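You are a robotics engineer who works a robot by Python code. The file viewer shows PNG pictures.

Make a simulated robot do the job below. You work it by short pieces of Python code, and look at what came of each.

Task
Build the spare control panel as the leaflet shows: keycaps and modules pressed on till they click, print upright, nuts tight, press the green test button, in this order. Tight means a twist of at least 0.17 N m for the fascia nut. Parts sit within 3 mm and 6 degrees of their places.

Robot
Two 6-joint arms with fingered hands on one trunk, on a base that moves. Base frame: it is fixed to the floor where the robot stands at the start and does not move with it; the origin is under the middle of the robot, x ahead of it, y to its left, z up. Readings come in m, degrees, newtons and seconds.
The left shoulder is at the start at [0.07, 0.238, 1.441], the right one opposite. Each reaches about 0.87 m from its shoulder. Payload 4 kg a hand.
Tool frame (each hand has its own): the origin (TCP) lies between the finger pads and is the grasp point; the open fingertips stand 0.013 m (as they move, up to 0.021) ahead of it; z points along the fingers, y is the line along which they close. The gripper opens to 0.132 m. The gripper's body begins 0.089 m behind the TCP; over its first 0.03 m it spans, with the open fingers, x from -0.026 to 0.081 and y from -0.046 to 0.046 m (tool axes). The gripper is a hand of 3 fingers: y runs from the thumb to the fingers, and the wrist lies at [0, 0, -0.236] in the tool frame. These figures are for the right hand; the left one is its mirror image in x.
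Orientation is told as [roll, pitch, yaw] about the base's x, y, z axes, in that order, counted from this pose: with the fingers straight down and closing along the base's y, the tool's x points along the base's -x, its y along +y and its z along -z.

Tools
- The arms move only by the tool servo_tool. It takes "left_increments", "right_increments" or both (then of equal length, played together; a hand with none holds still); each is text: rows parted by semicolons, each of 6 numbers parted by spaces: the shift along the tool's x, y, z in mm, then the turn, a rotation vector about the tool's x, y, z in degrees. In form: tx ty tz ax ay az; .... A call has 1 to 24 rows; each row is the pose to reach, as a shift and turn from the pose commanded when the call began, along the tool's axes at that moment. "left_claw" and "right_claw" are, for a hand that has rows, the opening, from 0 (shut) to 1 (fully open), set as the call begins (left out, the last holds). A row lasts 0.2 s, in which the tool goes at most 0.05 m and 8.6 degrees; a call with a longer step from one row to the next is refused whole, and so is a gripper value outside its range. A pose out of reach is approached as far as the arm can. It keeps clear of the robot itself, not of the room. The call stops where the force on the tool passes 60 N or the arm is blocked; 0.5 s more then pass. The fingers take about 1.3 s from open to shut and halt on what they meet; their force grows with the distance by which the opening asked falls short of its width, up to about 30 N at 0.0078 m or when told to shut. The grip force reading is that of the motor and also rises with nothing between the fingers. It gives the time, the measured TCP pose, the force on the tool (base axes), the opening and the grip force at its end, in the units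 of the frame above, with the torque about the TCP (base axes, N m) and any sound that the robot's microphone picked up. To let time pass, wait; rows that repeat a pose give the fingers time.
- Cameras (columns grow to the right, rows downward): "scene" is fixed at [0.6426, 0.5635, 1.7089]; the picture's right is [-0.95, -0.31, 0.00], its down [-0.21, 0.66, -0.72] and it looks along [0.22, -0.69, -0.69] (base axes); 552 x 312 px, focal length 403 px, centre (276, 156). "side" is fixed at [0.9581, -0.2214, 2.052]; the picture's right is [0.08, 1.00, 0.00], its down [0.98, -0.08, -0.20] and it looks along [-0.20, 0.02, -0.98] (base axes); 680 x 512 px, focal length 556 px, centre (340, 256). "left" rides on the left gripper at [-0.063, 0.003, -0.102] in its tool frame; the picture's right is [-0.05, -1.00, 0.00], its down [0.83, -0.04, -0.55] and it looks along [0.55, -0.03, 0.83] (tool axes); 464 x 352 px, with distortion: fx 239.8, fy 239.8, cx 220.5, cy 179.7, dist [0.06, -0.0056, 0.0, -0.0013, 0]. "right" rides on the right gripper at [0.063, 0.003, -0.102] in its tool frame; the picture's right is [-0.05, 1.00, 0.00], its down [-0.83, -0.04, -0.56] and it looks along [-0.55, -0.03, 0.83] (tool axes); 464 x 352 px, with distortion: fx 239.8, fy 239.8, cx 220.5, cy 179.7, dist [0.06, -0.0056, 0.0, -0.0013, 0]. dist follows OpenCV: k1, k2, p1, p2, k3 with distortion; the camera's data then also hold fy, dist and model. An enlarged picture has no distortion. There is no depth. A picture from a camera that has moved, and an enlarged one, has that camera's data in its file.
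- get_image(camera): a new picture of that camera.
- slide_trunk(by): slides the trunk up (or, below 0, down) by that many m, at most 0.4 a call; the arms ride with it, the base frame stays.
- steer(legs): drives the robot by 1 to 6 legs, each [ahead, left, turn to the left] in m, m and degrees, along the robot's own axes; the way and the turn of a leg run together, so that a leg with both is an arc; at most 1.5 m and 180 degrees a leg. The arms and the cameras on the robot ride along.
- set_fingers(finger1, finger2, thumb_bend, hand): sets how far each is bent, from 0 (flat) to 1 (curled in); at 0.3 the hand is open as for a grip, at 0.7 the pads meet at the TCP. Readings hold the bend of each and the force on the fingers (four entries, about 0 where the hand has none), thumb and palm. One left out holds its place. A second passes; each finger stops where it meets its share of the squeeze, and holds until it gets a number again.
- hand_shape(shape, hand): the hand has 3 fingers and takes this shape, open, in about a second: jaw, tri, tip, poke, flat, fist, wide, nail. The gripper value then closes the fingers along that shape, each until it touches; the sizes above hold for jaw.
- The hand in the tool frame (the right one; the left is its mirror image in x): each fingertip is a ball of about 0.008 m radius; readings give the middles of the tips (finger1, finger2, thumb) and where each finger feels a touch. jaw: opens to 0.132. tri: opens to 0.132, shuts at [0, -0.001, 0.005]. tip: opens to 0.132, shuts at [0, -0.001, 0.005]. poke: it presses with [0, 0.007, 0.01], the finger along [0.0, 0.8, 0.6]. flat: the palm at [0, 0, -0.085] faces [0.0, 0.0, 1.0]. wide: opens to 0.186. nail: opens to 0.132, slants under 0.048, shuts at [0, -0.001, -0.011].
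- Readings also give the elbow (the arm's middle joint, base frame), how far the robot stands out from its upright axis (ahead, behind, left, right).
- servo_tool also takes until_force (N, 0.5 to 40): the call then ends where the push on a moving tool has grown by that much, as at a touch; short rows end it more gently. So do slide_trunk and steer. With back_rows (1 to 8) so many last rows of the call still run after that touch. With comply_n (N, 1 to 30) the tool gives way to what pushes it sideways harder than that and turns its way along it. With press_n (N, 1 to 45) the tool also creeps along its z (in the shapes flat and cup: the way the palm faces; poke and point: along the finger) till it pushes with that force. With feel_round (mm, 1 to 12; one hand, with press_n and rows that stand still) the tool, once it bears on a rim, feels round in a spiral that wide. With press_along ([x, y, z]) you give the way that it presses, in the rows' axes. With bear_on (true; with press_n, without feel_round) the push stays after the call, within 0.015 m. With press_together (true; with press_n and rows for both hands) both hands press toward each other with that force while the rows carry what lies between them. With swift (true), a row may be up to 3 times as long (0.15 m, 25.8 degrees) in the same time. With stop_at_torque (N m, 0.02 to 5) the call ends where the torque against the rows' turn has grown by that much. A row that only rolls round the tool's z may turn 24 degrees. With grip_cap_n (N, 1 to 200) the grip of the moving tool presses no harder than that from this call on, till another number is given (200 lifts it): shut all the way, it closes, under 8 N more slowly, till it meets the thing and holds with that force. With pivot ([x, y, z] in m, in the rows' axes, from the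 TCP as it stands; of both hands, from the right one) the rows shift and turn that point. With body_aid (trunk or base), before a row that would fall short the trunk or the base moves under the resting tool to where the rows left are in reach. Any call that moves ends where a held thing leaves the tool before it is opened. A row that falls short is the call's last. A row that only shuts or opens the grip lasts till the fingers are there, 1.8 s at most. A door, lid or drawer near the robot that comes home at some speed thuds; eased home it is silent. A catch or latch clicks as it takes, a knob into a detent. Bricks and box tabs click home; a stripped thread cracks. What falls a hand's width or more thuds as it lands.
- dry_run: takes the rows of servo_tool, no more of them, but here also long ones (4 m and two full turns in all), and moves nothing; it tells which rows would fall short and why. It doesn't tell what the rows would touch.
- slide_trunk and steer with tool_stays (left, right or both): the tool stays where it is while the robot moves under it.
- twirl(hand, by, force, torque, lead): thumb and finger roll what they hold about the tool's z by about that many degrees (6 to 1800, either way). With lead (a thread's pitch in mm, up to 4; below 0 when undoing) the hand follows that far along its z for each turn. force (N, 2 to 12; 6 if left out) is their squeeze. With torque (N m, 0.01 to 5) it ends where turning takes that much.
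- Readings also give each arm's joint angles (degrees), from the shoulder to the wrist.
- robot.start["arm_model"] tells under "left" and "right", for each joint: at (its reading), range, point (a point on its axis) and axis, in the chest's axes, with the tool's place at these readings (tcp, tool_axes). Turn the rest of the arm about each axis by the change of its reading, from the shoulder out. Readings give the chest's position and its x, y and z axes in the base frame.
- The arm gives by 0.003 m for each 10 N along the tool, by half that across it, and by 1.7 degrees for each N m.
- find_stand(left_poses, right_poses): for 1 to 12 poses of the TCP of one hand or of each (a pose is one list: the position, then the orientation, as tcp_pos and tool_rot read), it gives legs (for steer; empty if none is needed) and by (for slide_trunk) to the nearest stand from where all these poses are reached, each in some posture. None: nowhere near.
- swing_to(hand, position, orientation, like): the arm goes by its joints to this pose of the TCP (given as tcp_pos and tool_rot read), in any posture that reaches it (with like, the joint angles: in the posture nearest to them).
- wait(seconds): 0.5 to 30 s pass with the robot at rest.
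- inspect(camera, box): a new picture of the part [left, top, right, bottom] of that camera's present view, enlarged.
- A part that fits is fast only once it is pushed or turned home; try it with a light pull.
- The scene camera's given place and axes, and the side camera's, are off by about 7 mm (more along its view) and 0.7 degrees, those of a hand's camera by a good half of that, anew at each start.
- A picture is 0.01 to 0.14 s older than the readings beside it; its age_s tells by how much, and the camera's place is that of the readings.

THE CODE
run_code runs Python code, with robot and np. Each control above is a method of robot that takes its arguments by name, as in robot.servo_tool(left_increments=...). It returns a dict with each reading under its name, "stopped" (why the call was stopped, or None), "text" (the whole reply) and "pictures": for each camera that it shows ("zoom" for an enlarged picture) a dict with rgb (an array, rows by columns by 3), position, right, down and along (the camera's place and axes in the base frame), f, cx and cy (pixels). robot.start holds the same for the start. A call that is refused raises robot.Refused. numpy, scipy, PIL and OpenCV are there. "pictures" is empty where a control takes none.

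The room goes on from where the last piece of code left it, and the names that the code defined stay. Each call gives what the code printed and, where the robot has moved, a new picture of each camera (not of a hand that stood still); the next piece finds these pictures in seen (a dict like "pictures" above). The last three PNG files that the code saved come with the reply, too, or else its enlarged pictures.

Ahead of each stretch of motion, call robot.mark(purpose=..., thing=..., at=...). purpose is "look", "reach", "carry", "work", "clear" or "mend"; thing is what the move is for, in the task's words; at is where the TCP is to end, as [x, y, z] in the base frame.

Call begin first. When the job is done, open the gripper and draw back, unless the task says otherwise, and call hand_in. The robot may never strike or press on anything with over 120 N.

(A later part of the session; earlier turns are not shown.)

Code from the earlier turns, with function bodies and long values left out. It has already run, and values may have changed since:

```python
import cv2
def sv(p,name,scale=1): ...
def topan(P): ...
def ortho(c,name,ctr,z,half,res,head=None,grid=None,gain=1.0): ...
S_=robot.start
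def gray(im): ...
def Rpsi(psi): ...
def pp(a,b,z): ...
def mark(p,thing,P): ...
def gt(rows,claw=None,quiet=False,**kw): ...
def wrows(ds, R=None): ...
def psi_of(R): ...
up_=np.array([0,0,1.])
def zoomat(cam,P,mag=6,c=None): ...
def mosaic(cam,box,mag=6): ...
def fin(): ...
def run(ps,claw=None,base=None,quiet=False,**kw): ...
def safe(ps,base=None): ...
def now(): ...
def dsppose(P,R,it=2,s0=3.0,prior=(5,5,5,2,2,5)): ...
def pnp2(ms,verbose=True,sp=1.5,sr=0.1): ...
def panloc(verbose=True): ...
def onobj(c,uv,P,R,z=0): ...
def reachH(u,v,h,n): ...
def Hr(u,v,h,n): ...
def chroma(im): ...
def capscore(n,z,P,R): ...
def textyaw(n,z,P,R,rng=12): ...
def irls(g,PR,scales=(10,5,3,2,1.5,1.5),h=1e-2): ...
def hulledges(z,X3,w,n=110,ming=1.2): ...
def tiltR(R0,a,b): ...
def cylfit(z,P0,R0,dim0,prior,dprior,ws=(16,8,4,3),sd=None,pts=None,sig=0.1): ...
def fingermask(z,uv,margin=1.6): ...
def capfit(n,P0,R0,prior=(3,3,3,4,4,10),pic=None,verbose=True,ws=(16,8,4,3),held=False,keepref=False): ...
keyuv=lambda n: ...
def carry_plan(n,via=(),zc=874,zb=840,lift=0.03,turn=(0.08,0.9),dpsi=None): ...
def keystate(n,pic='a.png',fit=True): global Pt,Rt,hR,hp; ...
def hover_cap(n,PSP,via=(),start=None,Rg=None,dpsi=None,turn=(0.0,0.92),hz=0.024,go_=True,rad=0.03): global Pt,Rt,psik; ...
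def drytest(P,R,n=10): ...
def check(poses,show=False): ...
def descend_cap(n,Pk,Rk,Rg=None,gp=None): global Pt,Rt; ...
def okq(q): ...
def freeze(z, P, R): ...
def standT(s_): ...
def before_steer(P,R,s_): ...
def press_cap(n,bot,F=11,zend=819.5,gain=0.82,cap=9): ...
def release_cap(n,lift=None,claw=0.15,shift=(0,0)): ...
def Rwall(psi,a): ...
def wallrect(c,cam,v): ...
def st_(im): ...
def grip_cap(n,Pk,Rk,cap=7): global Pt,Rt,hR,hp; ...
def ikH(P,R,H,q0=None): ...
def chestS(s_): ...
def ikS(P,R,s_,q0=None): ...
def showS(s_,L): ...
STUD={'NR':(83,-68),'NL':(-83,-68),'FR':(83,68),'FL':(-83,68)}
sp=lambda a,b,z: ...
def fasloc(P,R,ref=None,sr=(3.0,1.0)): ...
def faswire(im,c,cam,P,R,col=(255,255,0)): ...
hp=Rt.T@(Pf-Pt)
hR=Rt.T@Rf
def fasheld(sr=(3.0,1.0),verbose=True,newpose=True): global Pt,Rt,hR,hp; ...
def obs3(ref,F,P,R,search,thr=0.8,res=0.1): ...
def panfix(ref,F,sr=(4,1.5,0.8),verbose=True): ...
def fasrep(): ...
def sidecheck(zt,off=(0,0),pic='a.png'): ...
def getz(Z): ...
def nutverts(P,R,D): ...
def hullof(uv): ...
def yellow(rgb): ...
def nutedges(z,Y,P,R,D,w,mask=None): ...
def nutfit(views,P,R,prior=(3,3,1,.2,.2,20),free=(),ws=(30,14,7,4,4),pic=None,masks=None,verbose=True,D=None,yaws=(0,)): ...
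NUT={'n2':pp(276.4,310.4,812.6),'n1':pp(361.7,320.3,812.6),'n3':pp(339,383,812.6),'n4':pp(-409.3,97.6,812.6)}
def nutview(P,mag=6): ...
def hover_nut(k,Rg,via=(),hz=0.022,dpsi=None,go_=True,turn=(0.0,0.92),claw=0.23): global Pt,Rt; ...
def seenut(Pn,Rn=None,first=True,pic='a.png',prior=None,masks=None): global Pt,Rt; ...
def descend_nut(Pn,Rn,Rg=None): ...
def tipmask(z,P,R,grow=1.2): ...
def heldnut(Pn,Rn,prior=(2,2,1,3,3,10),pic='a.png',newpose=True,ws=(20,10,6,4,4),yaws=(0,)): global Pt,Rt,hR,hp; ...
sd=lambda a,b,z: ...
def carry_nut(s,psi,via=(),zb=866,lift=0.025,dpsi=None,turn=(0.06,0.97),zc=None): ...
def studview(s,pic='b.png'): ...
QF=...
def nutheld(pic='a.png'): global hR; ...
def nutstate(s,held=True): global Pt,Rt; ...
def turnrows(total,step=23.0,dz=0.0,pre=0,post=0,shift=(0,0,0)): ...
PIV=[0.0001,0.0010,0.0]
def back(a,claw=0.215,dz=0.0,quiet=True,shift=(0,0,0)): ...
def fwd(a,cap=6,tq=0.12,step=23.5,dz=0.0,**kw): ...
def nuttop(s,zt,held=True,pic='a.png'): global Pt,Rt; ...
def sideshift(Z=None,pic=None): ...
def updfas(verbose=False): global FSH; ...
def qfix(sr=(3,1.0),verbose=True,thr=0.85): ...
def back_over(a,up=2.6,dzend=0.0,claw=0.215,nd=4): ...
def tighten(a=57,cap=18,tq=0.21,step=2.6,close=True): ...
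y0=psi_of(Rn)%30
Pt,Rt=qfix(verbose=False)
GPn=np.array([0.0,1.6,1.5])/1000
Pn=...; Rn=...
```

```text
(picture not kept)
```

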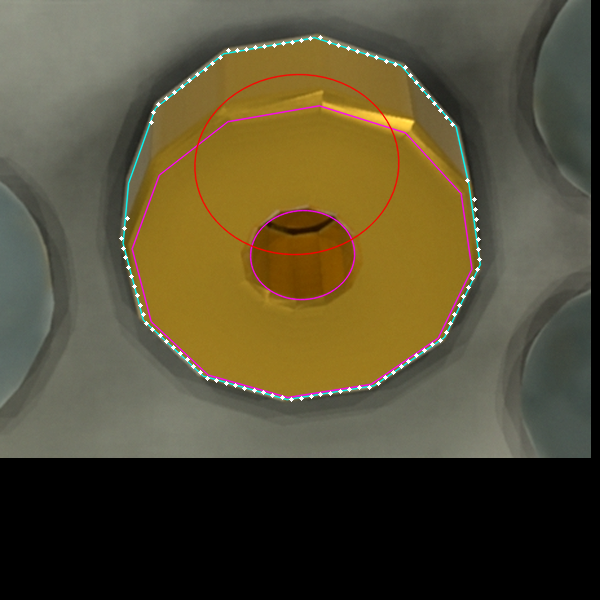

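```python
def settle_grip(Pn,Rn,cap=7):
    for it in range(2):
        e=(Rt.T@(Pn-Pt)-GPn)*1000
        if np.abs(e[:2]).max()<1.5 and e[2]<0.7: break
        d=(e[0]*0.7,e[1]*0.7,max(e[2],0)*0.95); r=gt([d]*2,quiet=True,until_force=3.5); Pn,Rn=seenut(Pn,Rn,first=True)
    e=(Rt.T@(Pn-Pt)-GPn)*1000; assert np.abs(e[:2]).max()<2.2 and e[2]<0.9, e
    r=gt([(0,0,0)]*3,claw=0,grip_cap_n=cap); print(S_['right_fingertips'],S_['right_finger forces'])
    return heldnut(Pn,Rn,prior=(2,2,1,1.5,1.5,10))
# the third nut, seen from here
Pq,Rq=Pn.copy(),Rn.copy(); P3,R3=seenut(NUT['n3'],pic='b.png'); NUT['n3']=P3+(NUT['n1']-Pq); print(topan(NUT['n3'])*1000)
Pn,Rn=settle_grip(Pq,Rq)
```

```text
nut [ 1.38 -0.43 -1.21 -0.73 -0.65 12.82] +- [0.22 0.08 0.21 0.33 0.31 0.56] in 64/71 top [339.4  383.09 813.81] {}
in tool [-64.72  12.24   2.98] tool [362.7 321.5 817. ]
[339.7473 383.1159 813.1026]
nut [ -0.27   0.18   0.5   -0.05  -0.04 -10.15] +- [0.05 0.03 0.09 0.19 0.19 0.37] in 85/90 top [362.32 318.21 812.81] {}
in tool [-0.12  1.56  1.35] tool [363.9 318.4 814.2]
t 442.7 stop None | pan [365.8 321.3 813.8] rpy [-0.1, 0.2] psi 10.0 F [-0.6, 0.7, -0.6] T [-0.02, -0.01, 0.02] w 0.0139 gf 6.8 q [-22.5, 51.2, 0.0, 46.5, 77.8, -47.5, -71.8] H 1.4682
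   extra {'left_mean force': [0.1, 0.27, 0.08], 'right_mean force': [-0.07, -0.02, 0.01], 'right_touch': [[0.007, 0.0126, 0.0048], [-0.0065, 0.011, 0.0048], [0.0006, -0.0074, 0.0037]], "right joints allow a turn about the tool's z of": [240.0, -100.0]}
[[0.0116, 0.0153, 0.0047], [-0.0117, 0.014, 0.0047], [0.0007, -0.014, 0.0042]] [2.5, 3.4, 0.1, 0.0, 5.9, 0.1]
nut [ 0.9   2.2  -0.74  0.29  0.42 -0.38] +- [0.12 0.08 0.34 0.95 0.96 0.64] in 46/47 top [360.17 317.23 813.56] {}
in tool [0.51 3.85 0.62] axis in tool [ 0.02 -0.31]
at 443 s; pictures: scene, right, side, b.png, z.png, a.png
```

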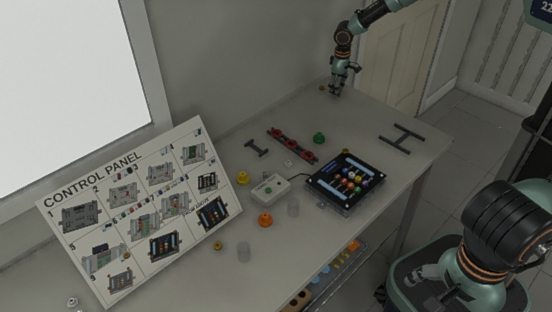

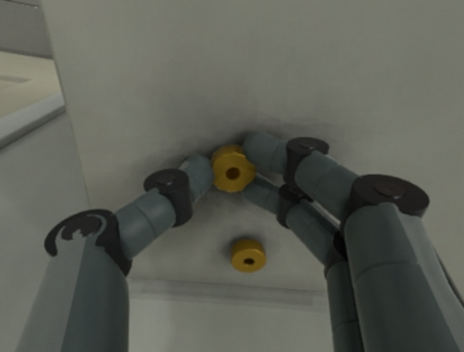

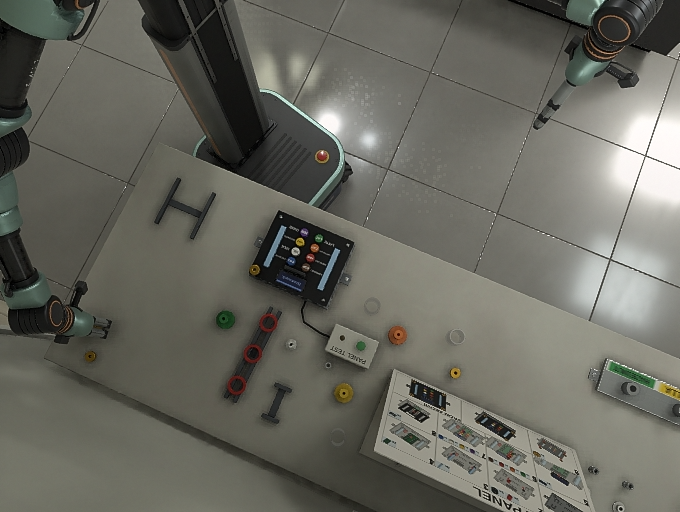

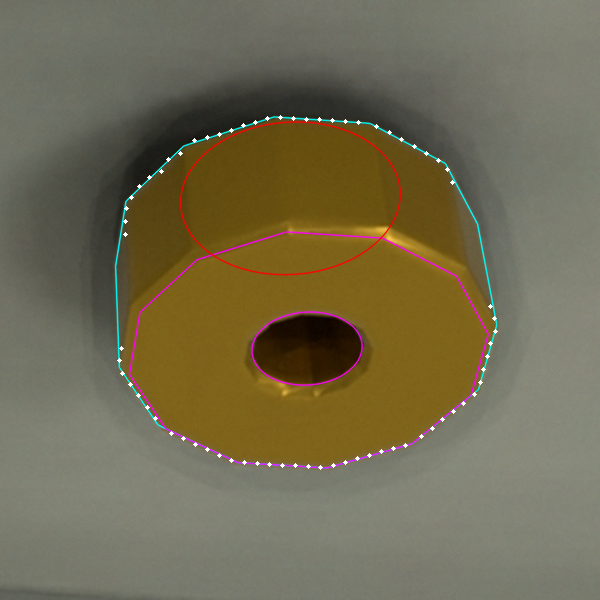

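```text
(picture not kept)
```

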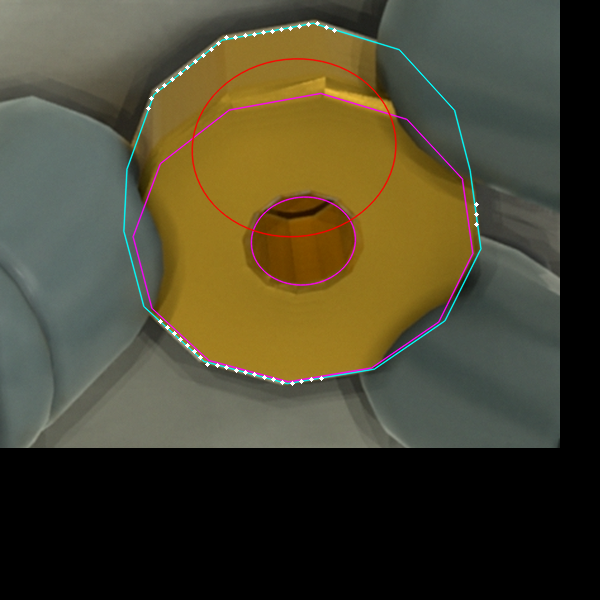

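```python
QF=QF[:36]+[((-28,68,2.1),3.0),((28,68,2.1),3.0)]
def studtip(s,pic='b.png'):
    # centre of the stud's flat top in the present picture, relative to where the fix puts it
    a,b=STUD[s]; z=zoomat('right',sd(a,b,838),mag=6); fin()
    im=ortho(z,'right',sd(a,b,0),0.8403,0.005,0.000025); g=cv2.GaussianBlur(gray(im).astype(np.float32),(0,0),2); Y=yellow(im)
    gx,gy=cv2.Sobel(g,cv2.CV_32F,1,0),cv2.Sobel(g,cv2.CV_32F,0,1); ok=cv2.dilate((Y>0.45).astype(np.uint8),np.ones((15,15)))==0
    t=np.radians(np.arange(0,360,5)); best=(0,0,0)
    for x in range(140,261,2):
        for y in range(140,261,2):
            X=(x+80*np.cos(t)).astype(int); Yy=(y+80*np.sin(t)).astype(int); sc_=np.abs((np.clip(gx[Yy,X]*np.cos(t)+gy[Yy,X]*np.sin(t),-25,25)*ok[Yy,X]).sum())
            if sc_>best[0]: best=(sc_,x,y)
    cv2.circle(im,best[1:],80,(255,0,0),1); sv(im,pic); off=np.array([best[1]-200,200-best[2]])*0.025; print('stud seen at',off); return off
Pt,Rt=now()
ps=carry_nut('FL',141,via=[pp(290,245,872)],zb=868)
if safe(ps):
    mark('carry','fascia nut',ps[-1][0]); r=run(ps)
    b,T=nutstate('FL'); print([m[4] for m in qfix.ob]); off=studtip('FL')
```

```text
[(361, 318, 832), (342, 298, 848), (322, 278, 857), (302, 258, 866), (279, 241, 871), (252, 227, 873), (226, 215, 873), (199, 202, 874), (172, 190, 875), (145, 177, 875), (118, 165, 876), (91, 153, 877), (65, 140, 877), (38, 128, 878), (11, 115, 878), (-16, 103, 879), (-43, 90, 880), (-69, 78, 880), (-86, 70, 881), (-86, 70, 881)]
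rows 20 ik err 0.0002 qmin [ -39.    9.    0.   52.    8.  -85. -161.] qmax [ 23.  61.   0.  87.  79. -46. -60.] qend [  23.    9.    0.   59.    8.  -82. -161.]
t 447.7 stop None | pan [-84.5  70.6 883.6] rpy [0.0, 0.2] psi 140.9 F [-0.7, -0.3, -0.6] T [0.02, -0.02, 0.01] w 0.0139 gf 6.7 q [21.4, 9.0, 0.0, 62.5, 8.3, -84.0, -160.1] H 1.468
   extra {'right_touch': [[0.007, 0.0108, 0.0049], [-0.0069, 0.0113, 0.0047], [0.0005, -0.0067, 0.0032]], "right joints allow a turn about the tool's z of": [330.0, -10.0]}
pnp [-1.3   0.55  0.31] [ 0.03 -0.04 -0.17] n 11 med 0.028 out 0 tool [-87.    70.73 884.34] psi 140.94
nut [-0.08 -0.28  0.37 -1.6  -0.34  0.81] +- [0.09 0.08 0.24 0.94 0.63 0.63] in 49/49 top [-83.96  68.87 883.35] {}
in tool [0.47 3.54 0.98] axis in tool [-0.53 -1.05]
hub bottom off [-1.05  1.33] z 871.26 lean [-1.2  0.5] tool lean [-0.03  0.27]
[(-36, 18), (-36, -6), (-18, 17.3), (-18, -6.7), (18, 17.3), (18, -6.7), (-17, 57), (-6, 57), (6, 57), (17, 57), (-28, 68)]
stud seen at [-0.05  0.05]
at 448 s; pictures: scene, right, side, a.png, z.png, b.png
```

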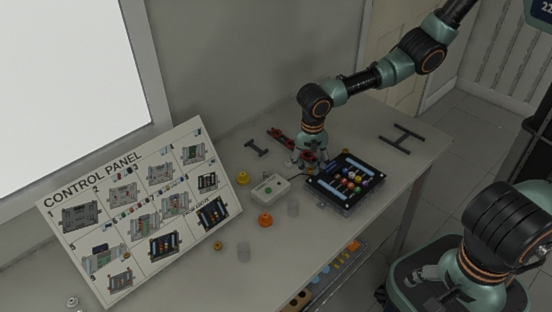

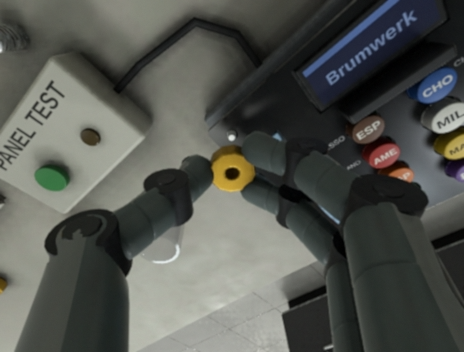

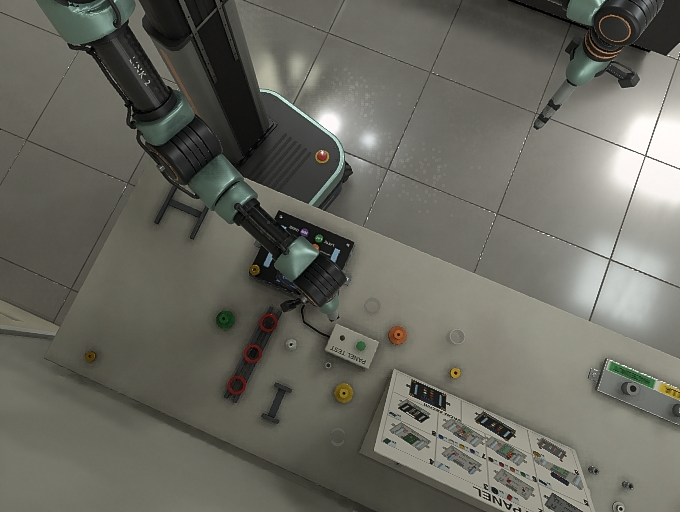

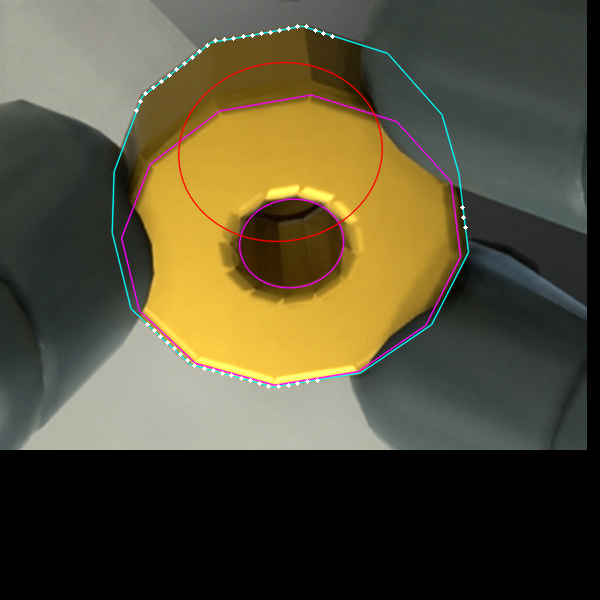

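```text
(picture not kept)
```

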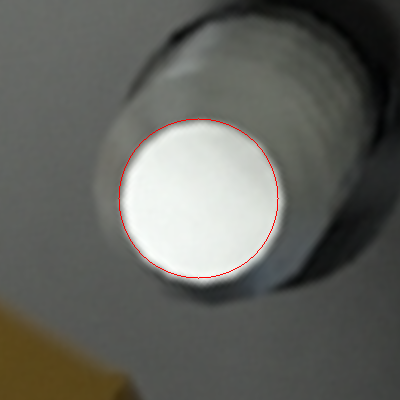

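```python
Pt,Rt=qfix(verbose=False); TB=mosaic('right',[0,40,160,220],6); TBref=freeze(TB,pp(-198,126.5,837),Rpsi(0))
sv(ortho(TB,'right',pp(-185,130,0),0.837,0.045,0.00012,grid=0.01,gain=1.4),'c.png')
def lower_nut(s,b,T,zb=843.0):
    e=(T-b[:2])*0.8; dz=b[2]-zb
    mark('carry','fascia nut',Pt-up_*dz/1000)
    r=gt(wrows([(e[0],e[1],-dz*f) for f in (0.25,0.55,0.8,0.95,1,1)],Rt),until_force=3)
    return nutstate(s)
def touch_nut(s,b,T):
    e=(T-b[:2])*0.9; dz=b[2]-840.0
    mark('work','fascia nut',Pt-up_*dz/1000)
    zs=np.r_[0.25*dz,0.55*dz,0.85*dz,dz+np.arange(0.5,5.1,1.0)]
    r=gt(wrows([(e[0],e[1],-z) for z in zs],Rt),until_force=3)
    return nutstate(s)
b,T=lower_nut('FL',b,T)
if np.abs(b[:2]-T).max()<2.0 and b[2]>841.3:
    b,T=touch_nut('FL',b,T)
```

```text
t 449.4 stop None | pan [-83.5  67.1 856. ] rpy [0.0, 0.2] psi 140.9 F [-0.3, -0.1, -0.6] T [-0.01, 0.02, 0.02] w 0.0139 gf 6.8 q [22.5, 8.2, 0.0, 55.7, 7.6, -78.2, -160.6] H 1.468
   extra {'right_touch': [[0.0071, 0.0112, 0.0045], [-0.0064, 0.0106, 0.0046], [0.001, -0.0082, 0.0046]], "right joints allow a turn about the tool's z of": [330.0, -10.0]}
pnp [-1.81  2.2  -0.31] [ 0.05  0.04 -0.12] n 8 med 0.024 out 0 tool [-85.    67.31 855.34] psi 140.96
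nut [-0.03  0.14  0.01 -0.44 -0.18  0.23] +- [0.08 0.06 0.19 0.67 0.52 0.55] in 49/49 top [-81.89  65.33 854.35] {}
in tool [0.42 3.67 0.99] axis in tool [-0.24 -2.18]
hub bottom off [ 0.9  -2.02] z 842.26 lean [-1.8  1.4] tool lean [0.07 0.22]
at 449 s; pictures: scene, right, side, c.png, z.png, a.png
```

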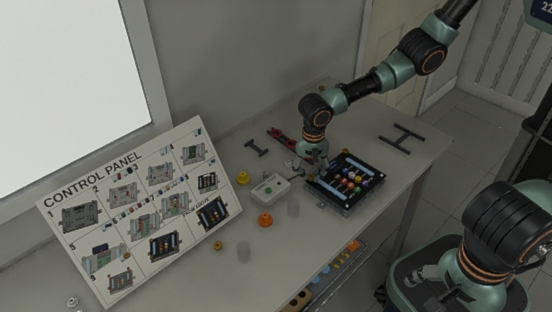

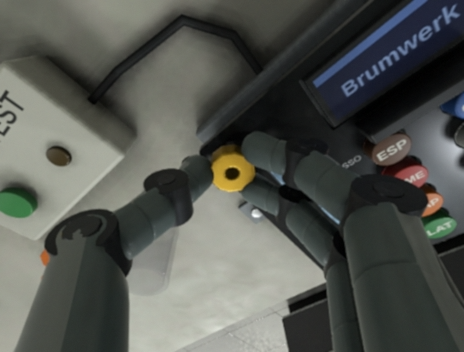

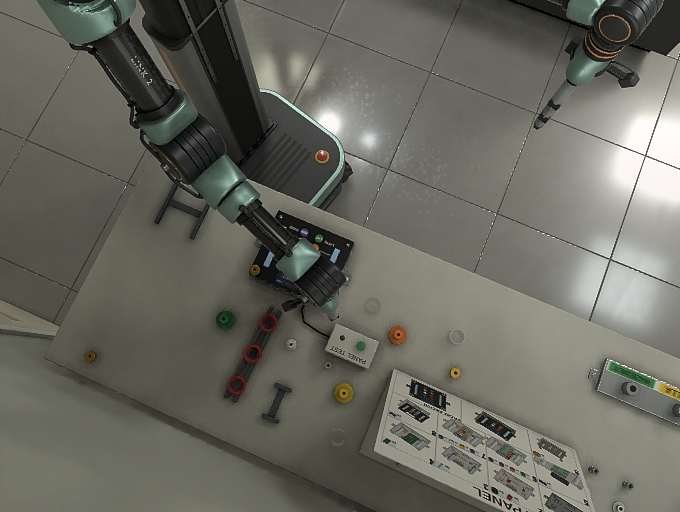

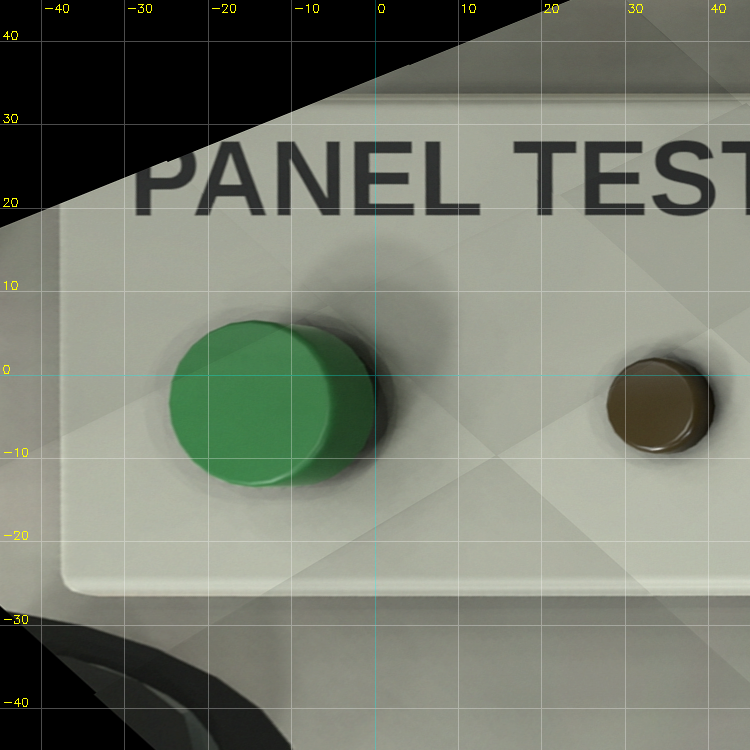

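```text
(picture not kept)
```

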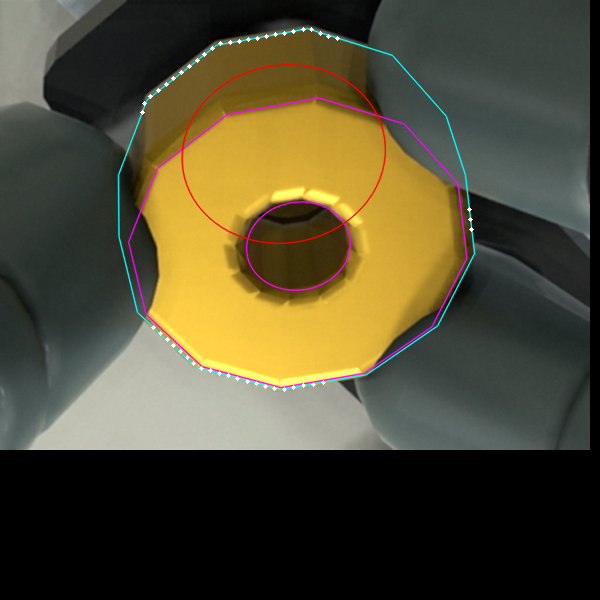

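```python
e=(T-b[:2])*0.85
r=gt(wrows([(e[0],e[1],-0.4)]*2,Rt),quiet=True)
b,T=nutstate('FL')
if np.abs(b[:2]-T).max()<1.3:
    b,T=touch_nut('FL',b,T)
```

```text
pnp [-0.3   1.07  0.21] [ 0.01  0.01 -0.1 ] n 8 med 0.023 out 0 tool [-85.83  68.91 854.59] psi 140.95
nut [-0.03 -0.02  0.41  0.05  1.14 -0.41] +- [0.1  0.06 0.28 0.55 0.81 0.51] in 50/50 top [-82.76  66.94 853.19] {}
in tool [0.39 3.62 1.39] axis in tool [ 1.13 -2.5 ]
hub bottom off [ 0.15 -0.15] z 841.11 lean [-1.2  2.7] tool lean [0.07 0.21]
t 452.1 stop stopped in row 7 (right hand): the force on the tool changed by as much as was asked; the commanded pose now lies on the row's line, as far along as the tool got | pan [-84.5  69.9 852.9] rpy [0.1, 0.2] psi 140.9 F [-0.8, -1.4, 0.8] T [-0.01, 0.0, 0.0] w 0.0148 gf 5.9 q [23.3, 8.2, 0.0, 53.7, 7.6, -77.2, -160.9] H 1.468
   extra {'right_touch': [[0.0072, 0.0121, 0.0045], [-0.007, 0.0105, 0.0068], [0.0002, -0.0077, 0.0032]], "right joints allow a turn about the tool's z of": [330.0, -10.0], 'stopped in row 7 (right hand)': "the force on the tool changed by as much as was asked; the commanded pose now lies on the row's line, as far along as the tool got"}
pnp [-0.25  1.16  0.01] [ 0.12 -0.   -0.16] n 8 med 0.024 out 0 tool [-86.7   69.25 851.84] psi 140.96
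nut [ 0.53  0.32 -1.23 -0.49 -0.24  0.46] +- [0.08 0.06 0.2  0.69 0.55 0.55] in 49/49 top [-82.99  67.37 851.65] {}
in tool [0.88 4.06 0.18] axis in tool [-0.3  -2.15]
hub bottom off [-0.2   0.01] z 839.56 lean [-1.7  1.4] tool lean [0.14 0.23]
at 452 s; pictures: scene, right, side, z.png, a.png
```

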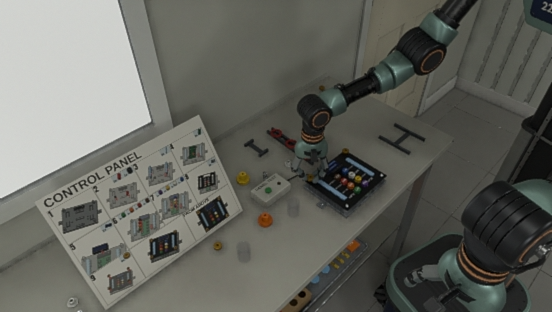

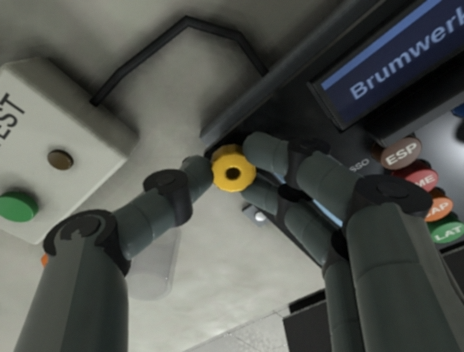

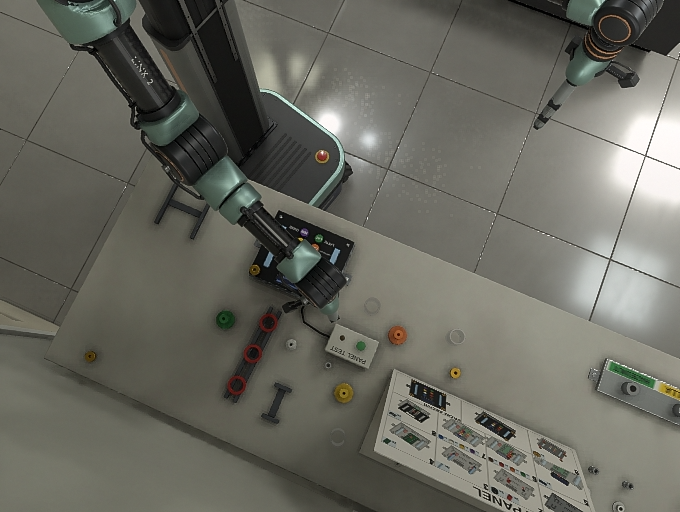

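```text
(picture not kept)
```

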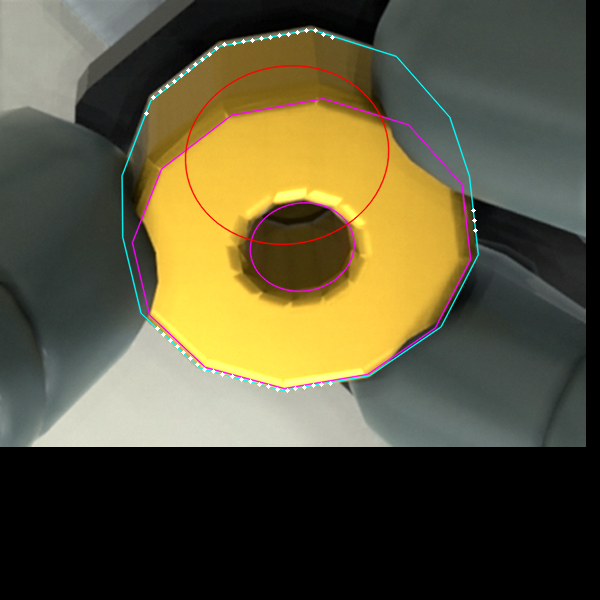

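```python
def first_turn(s,a):
    pv=(hp+hR@np.array([0,0,0.008]))*np.array([1,1,0]); mark('work','fascia nut',Pt-up_*0.001)
    for step in (23.0,19.0,15.0):
        try:
            r=gt(turnrows(a,step=step),pivot=[float(x) for x in pv],press_n=3,stop_at_torque=0.15); print('step',step); break
        except robot.Refused as e: print('refused',step,e)
    print(S_['right_fingertips'],S_['right_finger forces'])
    return nuttop(s,851.0)
Pn,Rn=first_turn('FL',324)
```

```text
t 456.6 stop None | pan [-84.4  66.7 850.9] rpy [0.2, 0.1] psi 177.0 F [0.3, -1.7, 0.8] T [-0.02, -0.01, 0.02] w 0.0135 gf 7.0 q [23.4, 8.0, 0.0, 53.5, 7.4, -77.0, 163.1] H 1.467
   extra {'right_touch': [[0.0073, 0.0119, 0.0053], [-0.007, 0.0109, 0.0055], [0.0004, -0.007, 0.0038]], "right joints allow a turn about the tool's z of": [10.0, -330.0]}
step 23.0
[[0.0125, 0.017, 0.0051], [-0.0121, 0.0149, 0.0049], [-0.0004, -0.0138, 0.004]] [5.3, 4.0, 0.1, 0.0, 5.5, 0.0]
nut top z 851.57 off [0.11 0.21] yaw 22.4 | tool z 850.81 nut in tool [ 1.11  3.75 -0.76] n 16
at 457 s; pictures: scene, right, side, z.png, a.png
```

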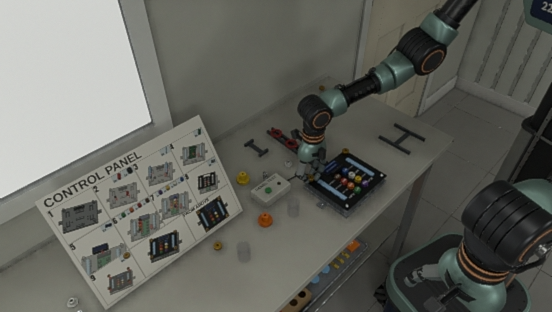

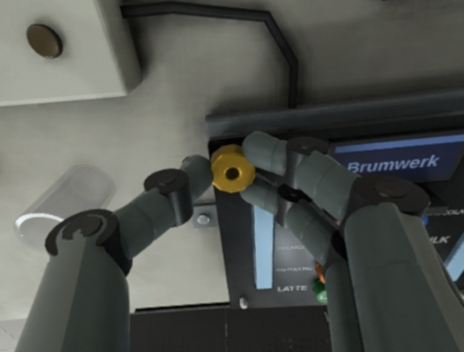

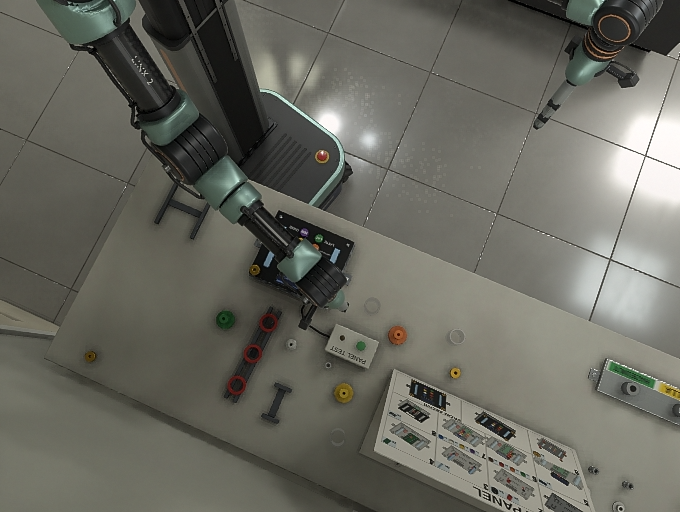

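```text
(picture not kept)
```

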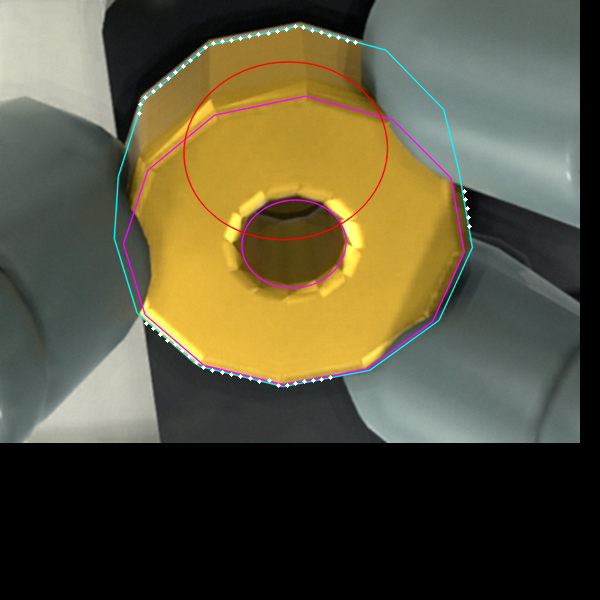

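```python
def pulltest(s,up=3.0):
    r=gt([(0,0,-up*0.5),(0,0,-up),(0,0,-up),(0,0,-up),(0,0,-up)],quiet=True); print('pull F',r['right_ft_force'],r.get('right_mean force'))
    return nuttop(s,851.2)
Pn,Rn=pulltest('FL')
```

```text
pull F [3.2, -1.0, -1.9] [2.88, -1.41, -3.36]
nut top z 851.54 off [0.08 0.18] yaw 22.1 | tool z 852.08 nut in tool [1.44 3.19 0.55] n 17
at 458 s; pictures: scene, side, z.png, a.png
```

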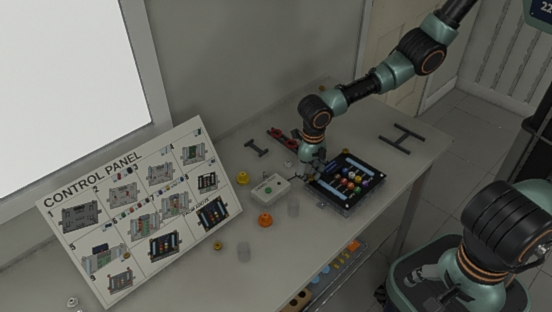

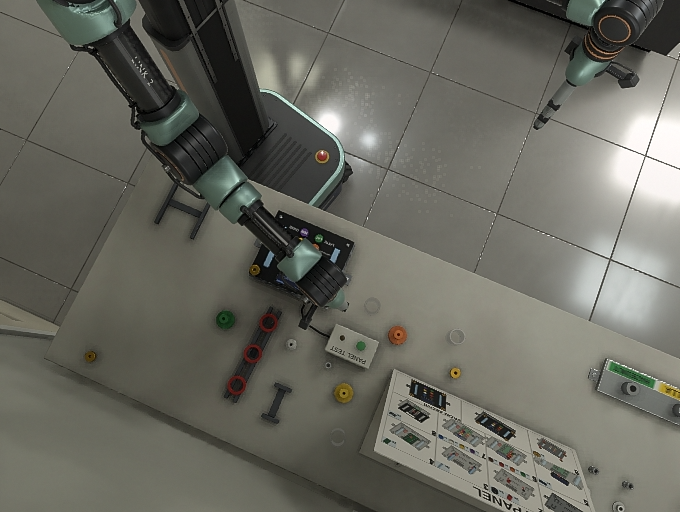

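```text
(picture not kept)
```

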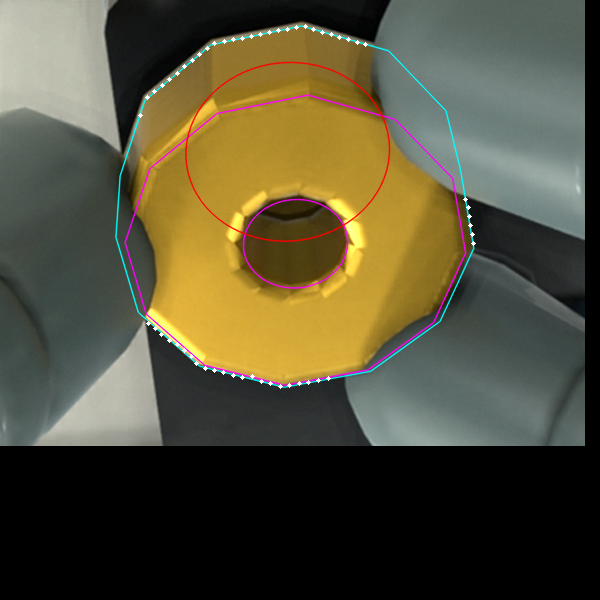

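```python
def back2(a,shift=(0,0,0),up=0.0,claw=0.215,nd=3):
    # open, (re)centre and wind back; 'up' lifts the tips over the light bar on the way
    rows=turnrows(-a,step=23.5); n=len(rows); sx,sy,sz=shift
    zs=[sz-up]*(n-nd)+list(np.linspace(sz-up,sz,nd+1)[1:]) if up else [sz]*n
    if up and sz>0: zs=[-up]*(n-nd)+list(np.linspace(-up,sz,nd+1)[1:])
    pre=[(0,0,0,0,0,0)]+([(sx*0.8,sy*0.8,zs[0]*0.7,0,0,-4)] if np.linalg.norm([sx,sy,zs[0]])>0.9 else [])
    r=gt(pre+[(sx,sy,z,0,0,r_[5]) for r_,z in zip(rows,zs)],claw=claw,pivot=PIV,quiet=True)
    print('back  z %.1f q7 %.0f F'%(r['right_tcp_pos'][2]*1000,r['right_joint angles'][6]),r['right_ft_force'],r['stopped']); return r
r=back2(326,shift=(1.6,2.0,1.3))
Pn,Rn=nuttop('FL',851.2,pic='b.png')
e=Rt.T@(Pn-Pt)*1000
if abs(e[0])<1.3 and abs(e[1]-1.2)<1.5:
    r=fwd(326); Pn,Rn=nuttop('FL',850.4)
```

```text
back  z 851.3 q7 -163 F [-0.2, -0.3, 0.4] None
nut top z 850.56 off [-0.05 -0.24] yaw 21.9 | tool z 850.45 nut in tool [ 0.9   2.34 -0.11] n 6
fwd   t 467.8 z 850.8 q7 163 F [-0.9, -0.5, -0.8] T [0.01, 0.02, 0.05] w 0.0118 gf 4.2 None None
nut top z 850.42 off [-0.    0.03] yaw 6.0 | tool z 851.65 nut in tool [0.42 2.49 1.23] n 17
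at 468 s; pictures: scene, side, b.png, z.png, a.png
```

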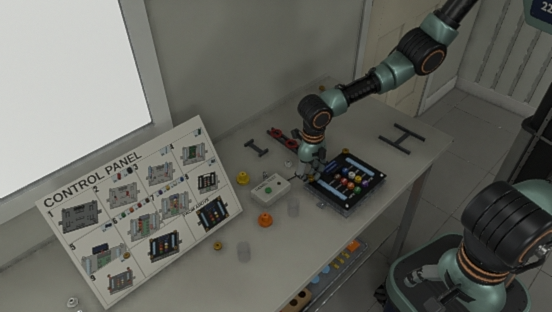

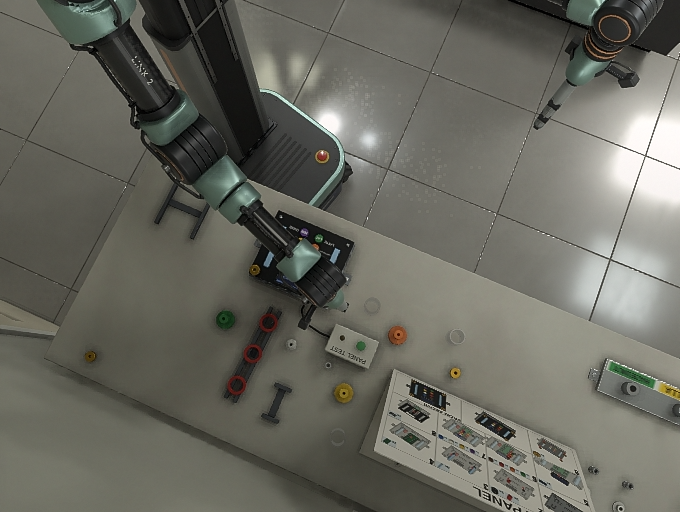

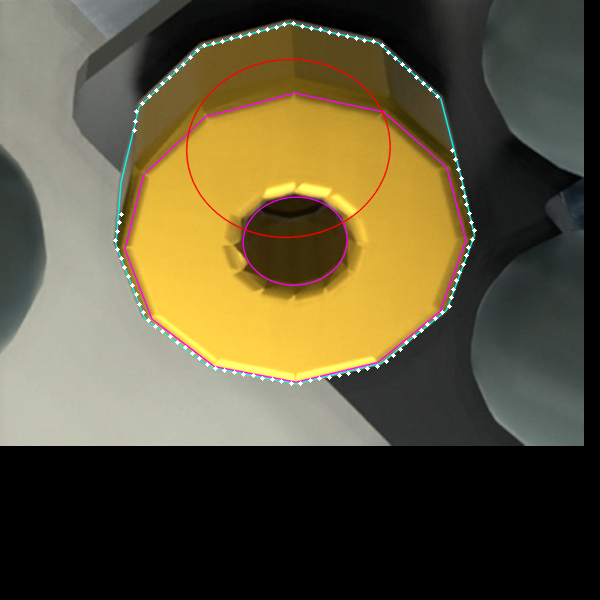

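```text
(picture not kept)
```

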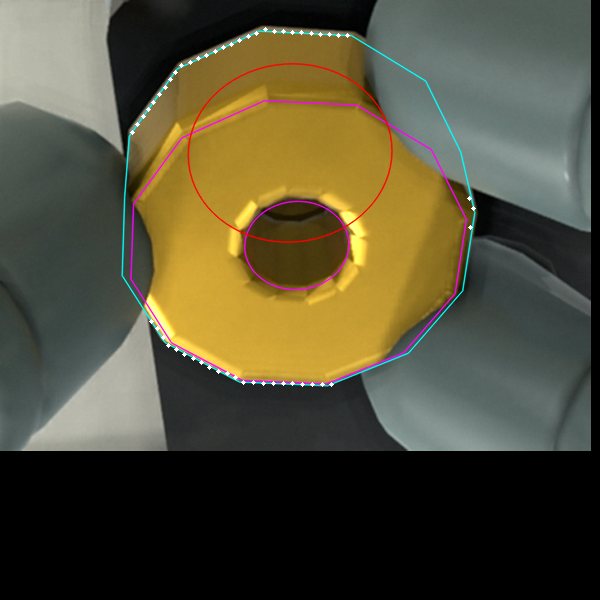

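```python
r=back2(326,shift=(0.3,0.7,0.0))
r=fwd(326); Pn,Rn=nuttop('FL',849.5)
if not r['stopped']:
    r=back2(326,shift=(0,0,0.0),up=1.5)
    r=fwd(326,tq=0.11); Pn,Rn=nuttop('FL',848.6)
```

```text
back  z 852.4 q7 -163 F [-0.2, 0.5, 0.1] None
fwd   t 476.8 z 853.3 q7 163 F [-1.1, -1.1, -0.3] T [0.02, 0.01, 0.03] w 0.0156 gf 4.3 None None
nut top z 849.59 off [0.   0.06] yaw 25.4 | tool z 853.29 nut in tool [-0.1   1.15  3.7 ] n 18
back  z 852.6 q7 -163 F [-0.2, -0.5, -0.2] None
fwd   t 485.4 z 852.2 q7 163 F [-0.9, 1.8, 1.0] T [0.01, 0.01, 0.02] w 0.0114 gf 6.4 None None
nut top z 848.82 off [0.02 0.12] yaw 6.2 | tool z 851.85 nut in tool [0.14 2.15 3.01] n 17
at 485 s; pictures: scene, side, z.png, a.png
```

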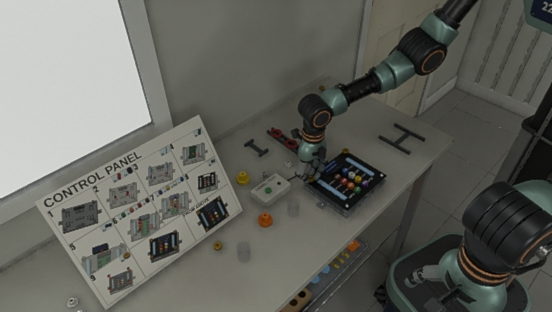

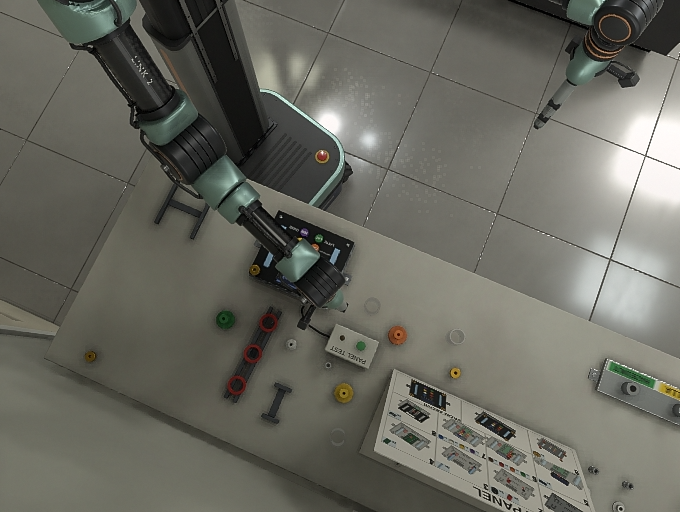

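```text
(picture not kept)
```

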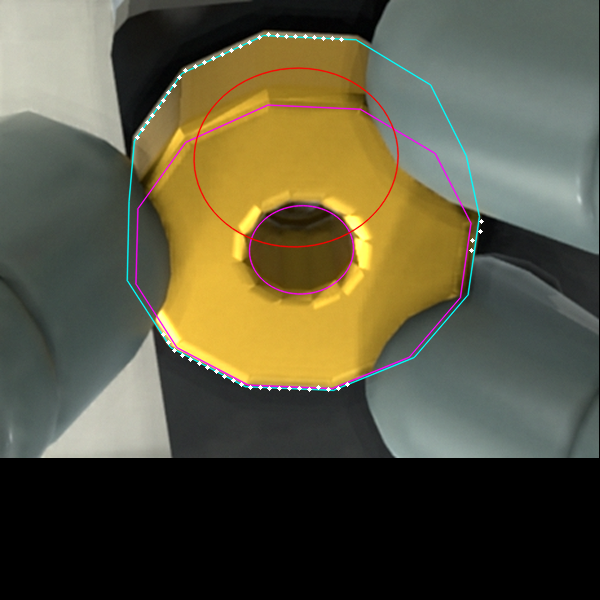

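```python
r=back2(326,shift=(0,0,1.5),up=0.01)
Pn,Rn=nuttop('FL',848.7,pic='b.png')
r=fwd(326,tq=0.085); Pn,Rn=nuttop('FL',847.8); print(psi_of(Rt))
```

```text
back  z 851.7 q7 -163 F [-0.2, 0.1, -0.2] None
nut top z 847.92 off [-0.02 -0.26] yaw 6.0 | tool z 850.78 nut in tool [1.05 1.09 2.86] n 6
fwd   t 494.4 z 851.7 q7 163 F [-0.4, 2.2, 0.3] T [-0.01, 0.0, 0.05] w 0.0144 gf 6.4 None None
nut top z 848.35 off [0.1 0.2] yaw 20.7 | tool z 851.06 nut in tool [0.6  1.94 2.7 ] n 17
177.07363124288344
at 494 s; pictures: scene, side, b.png, z.png, a.png
```

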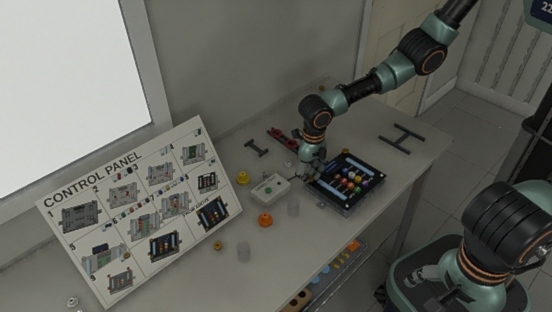

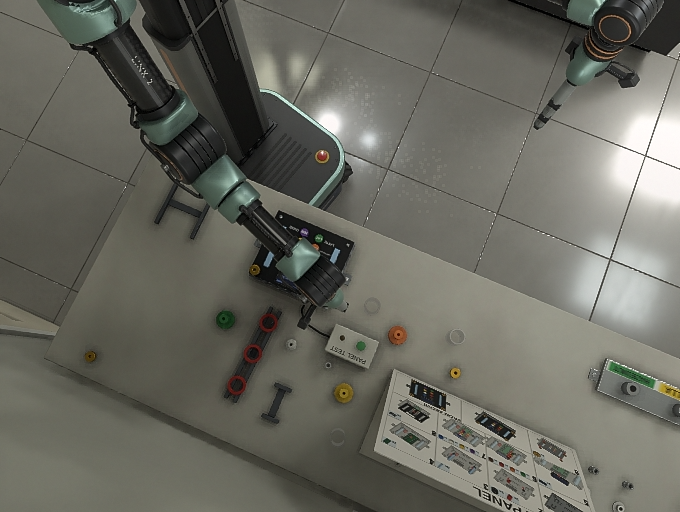

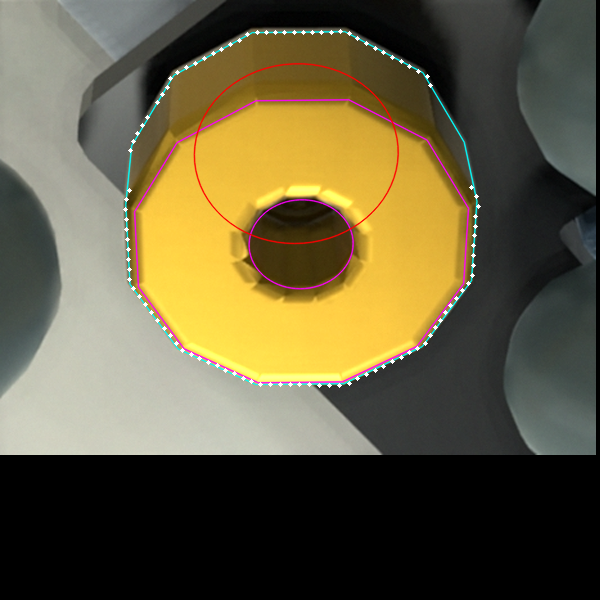

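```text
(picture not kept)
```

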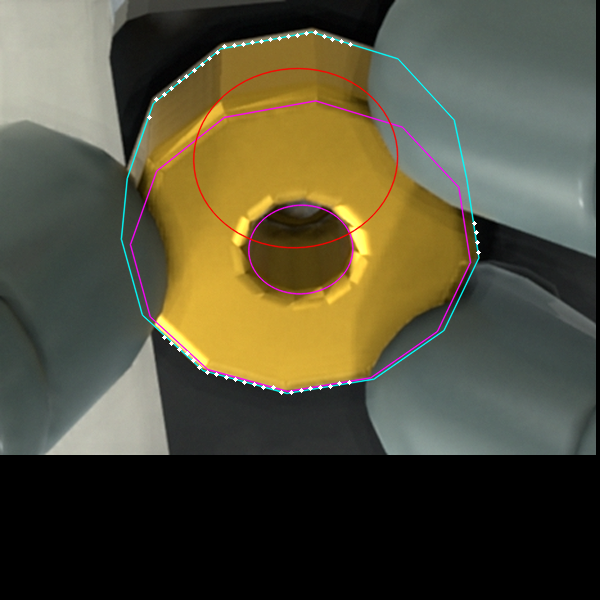

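```python
r=back2(100,shift=(0,0.3,2.4),up=0.01,nd=3)
Pn,Rn=nuttop('FL',847.8,pic='b.png'); print(psi_of(Rt))
```

```text
back  z 849.9 q7 63 F [-0.1, 0.1, 0.0] None
nut top z 847.92 off [-0.05 -0.2 ] yaw 22.5 | tool z 849.62 nut in tool [-0.1   0.71  1.7 ] n 17
-82.59836967851534
at 497 s; pictures: scene, right, side, z.png, b.png
```

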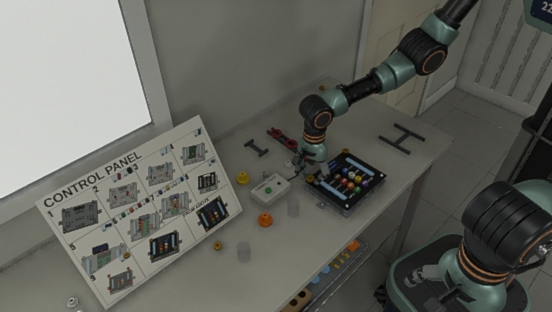

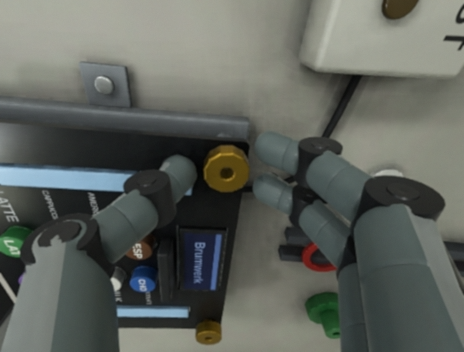

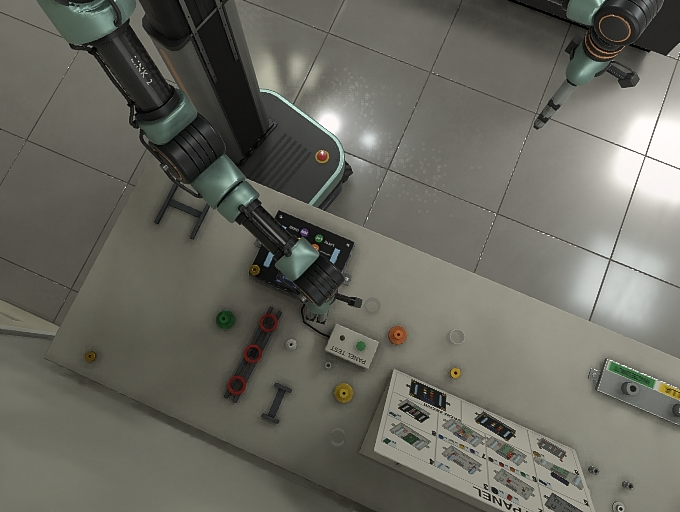

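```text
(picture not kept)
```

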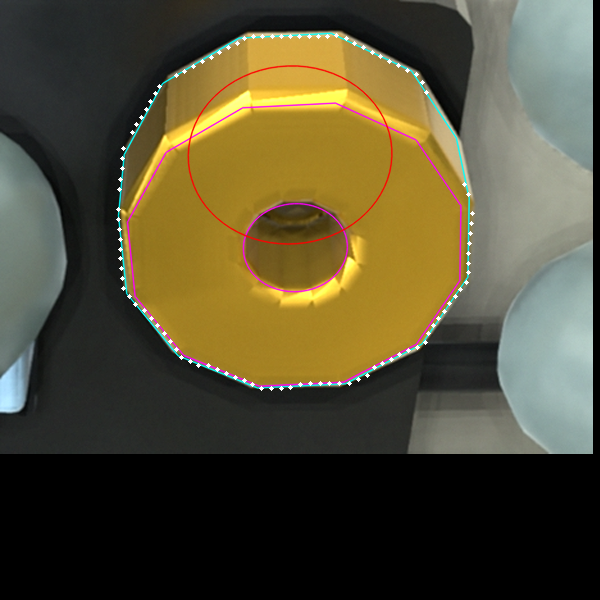

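```python
def tighten(Pn,a=92,cap=22,tq=0.235,step=4.0,xo=0.7,zo=1.3):
    e=Rt.T@(Pn-Pt)*1000; sh=(float(np.clip(e[0]-xo,-1.2,1.2)),0.0,float(np.clip(e[2]-zo,0,0.8))); pv=[(e[0]-sh[0])/1000,e[1]/1000,0.0]
    n=min(23,int(round(a/step))); rows=[(*sh,0,0,0)]+[(*sh,0,0,a*(i+1)/n) for i in range(n)]
    q0=S_['right_joint angles'][6]; r=gt(rows,pivot=[float(x) for x in pv],stop_at_torque=tq,quiet=True,claw=0,grip_cap_n=cap)
    print('tight t %.1f turned %.1f F'%(r['t'],r['right_joint angles'][6]-q0),r['right_ft_force'],'T',r['right_wrist_torque'],'w',r['right_grip_width'],'gf',r['right_finger_force'],r['right_finger forces'],r['right_fingertips'],r.get('heard'),r['stopped']); return r
y0=psi_of(Rn)%30
r=tighten(Pn,a=92)
Pn,Rn=nuttop('FL',847.6); print('nut turned mod 30: %.1f'%((y0-psi_of(Rn))%30),psi_of(Rt))
```

```text
tight t 501.1 turned 35.1 F [0.1, 2.1, -0.5] T [0.02, 0.0, 0.19] w 0.0121 gf 22.2 [16.9, 11.5, 0.0, 0.0, 24.0, 0.0] [[0.0113, 0.011, 0.0054], [-0.012, 0.0133, 0.0051], [0.0002, -0.0149, 0.0039]] None stopped in row 11 (right hand): the torque grew by the amount asked; the commanded pose is now the measured one
nut top z 847.88 off [-0.02  0.02] yaw 5.9 | tool z 848.11 nut in tool [-0.62  2.06  0.23] n 30
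nut turned mod 30: 16.6 -117.69240849607569
at 501 s; pictures: scene, right, side, z.png, a.png
```

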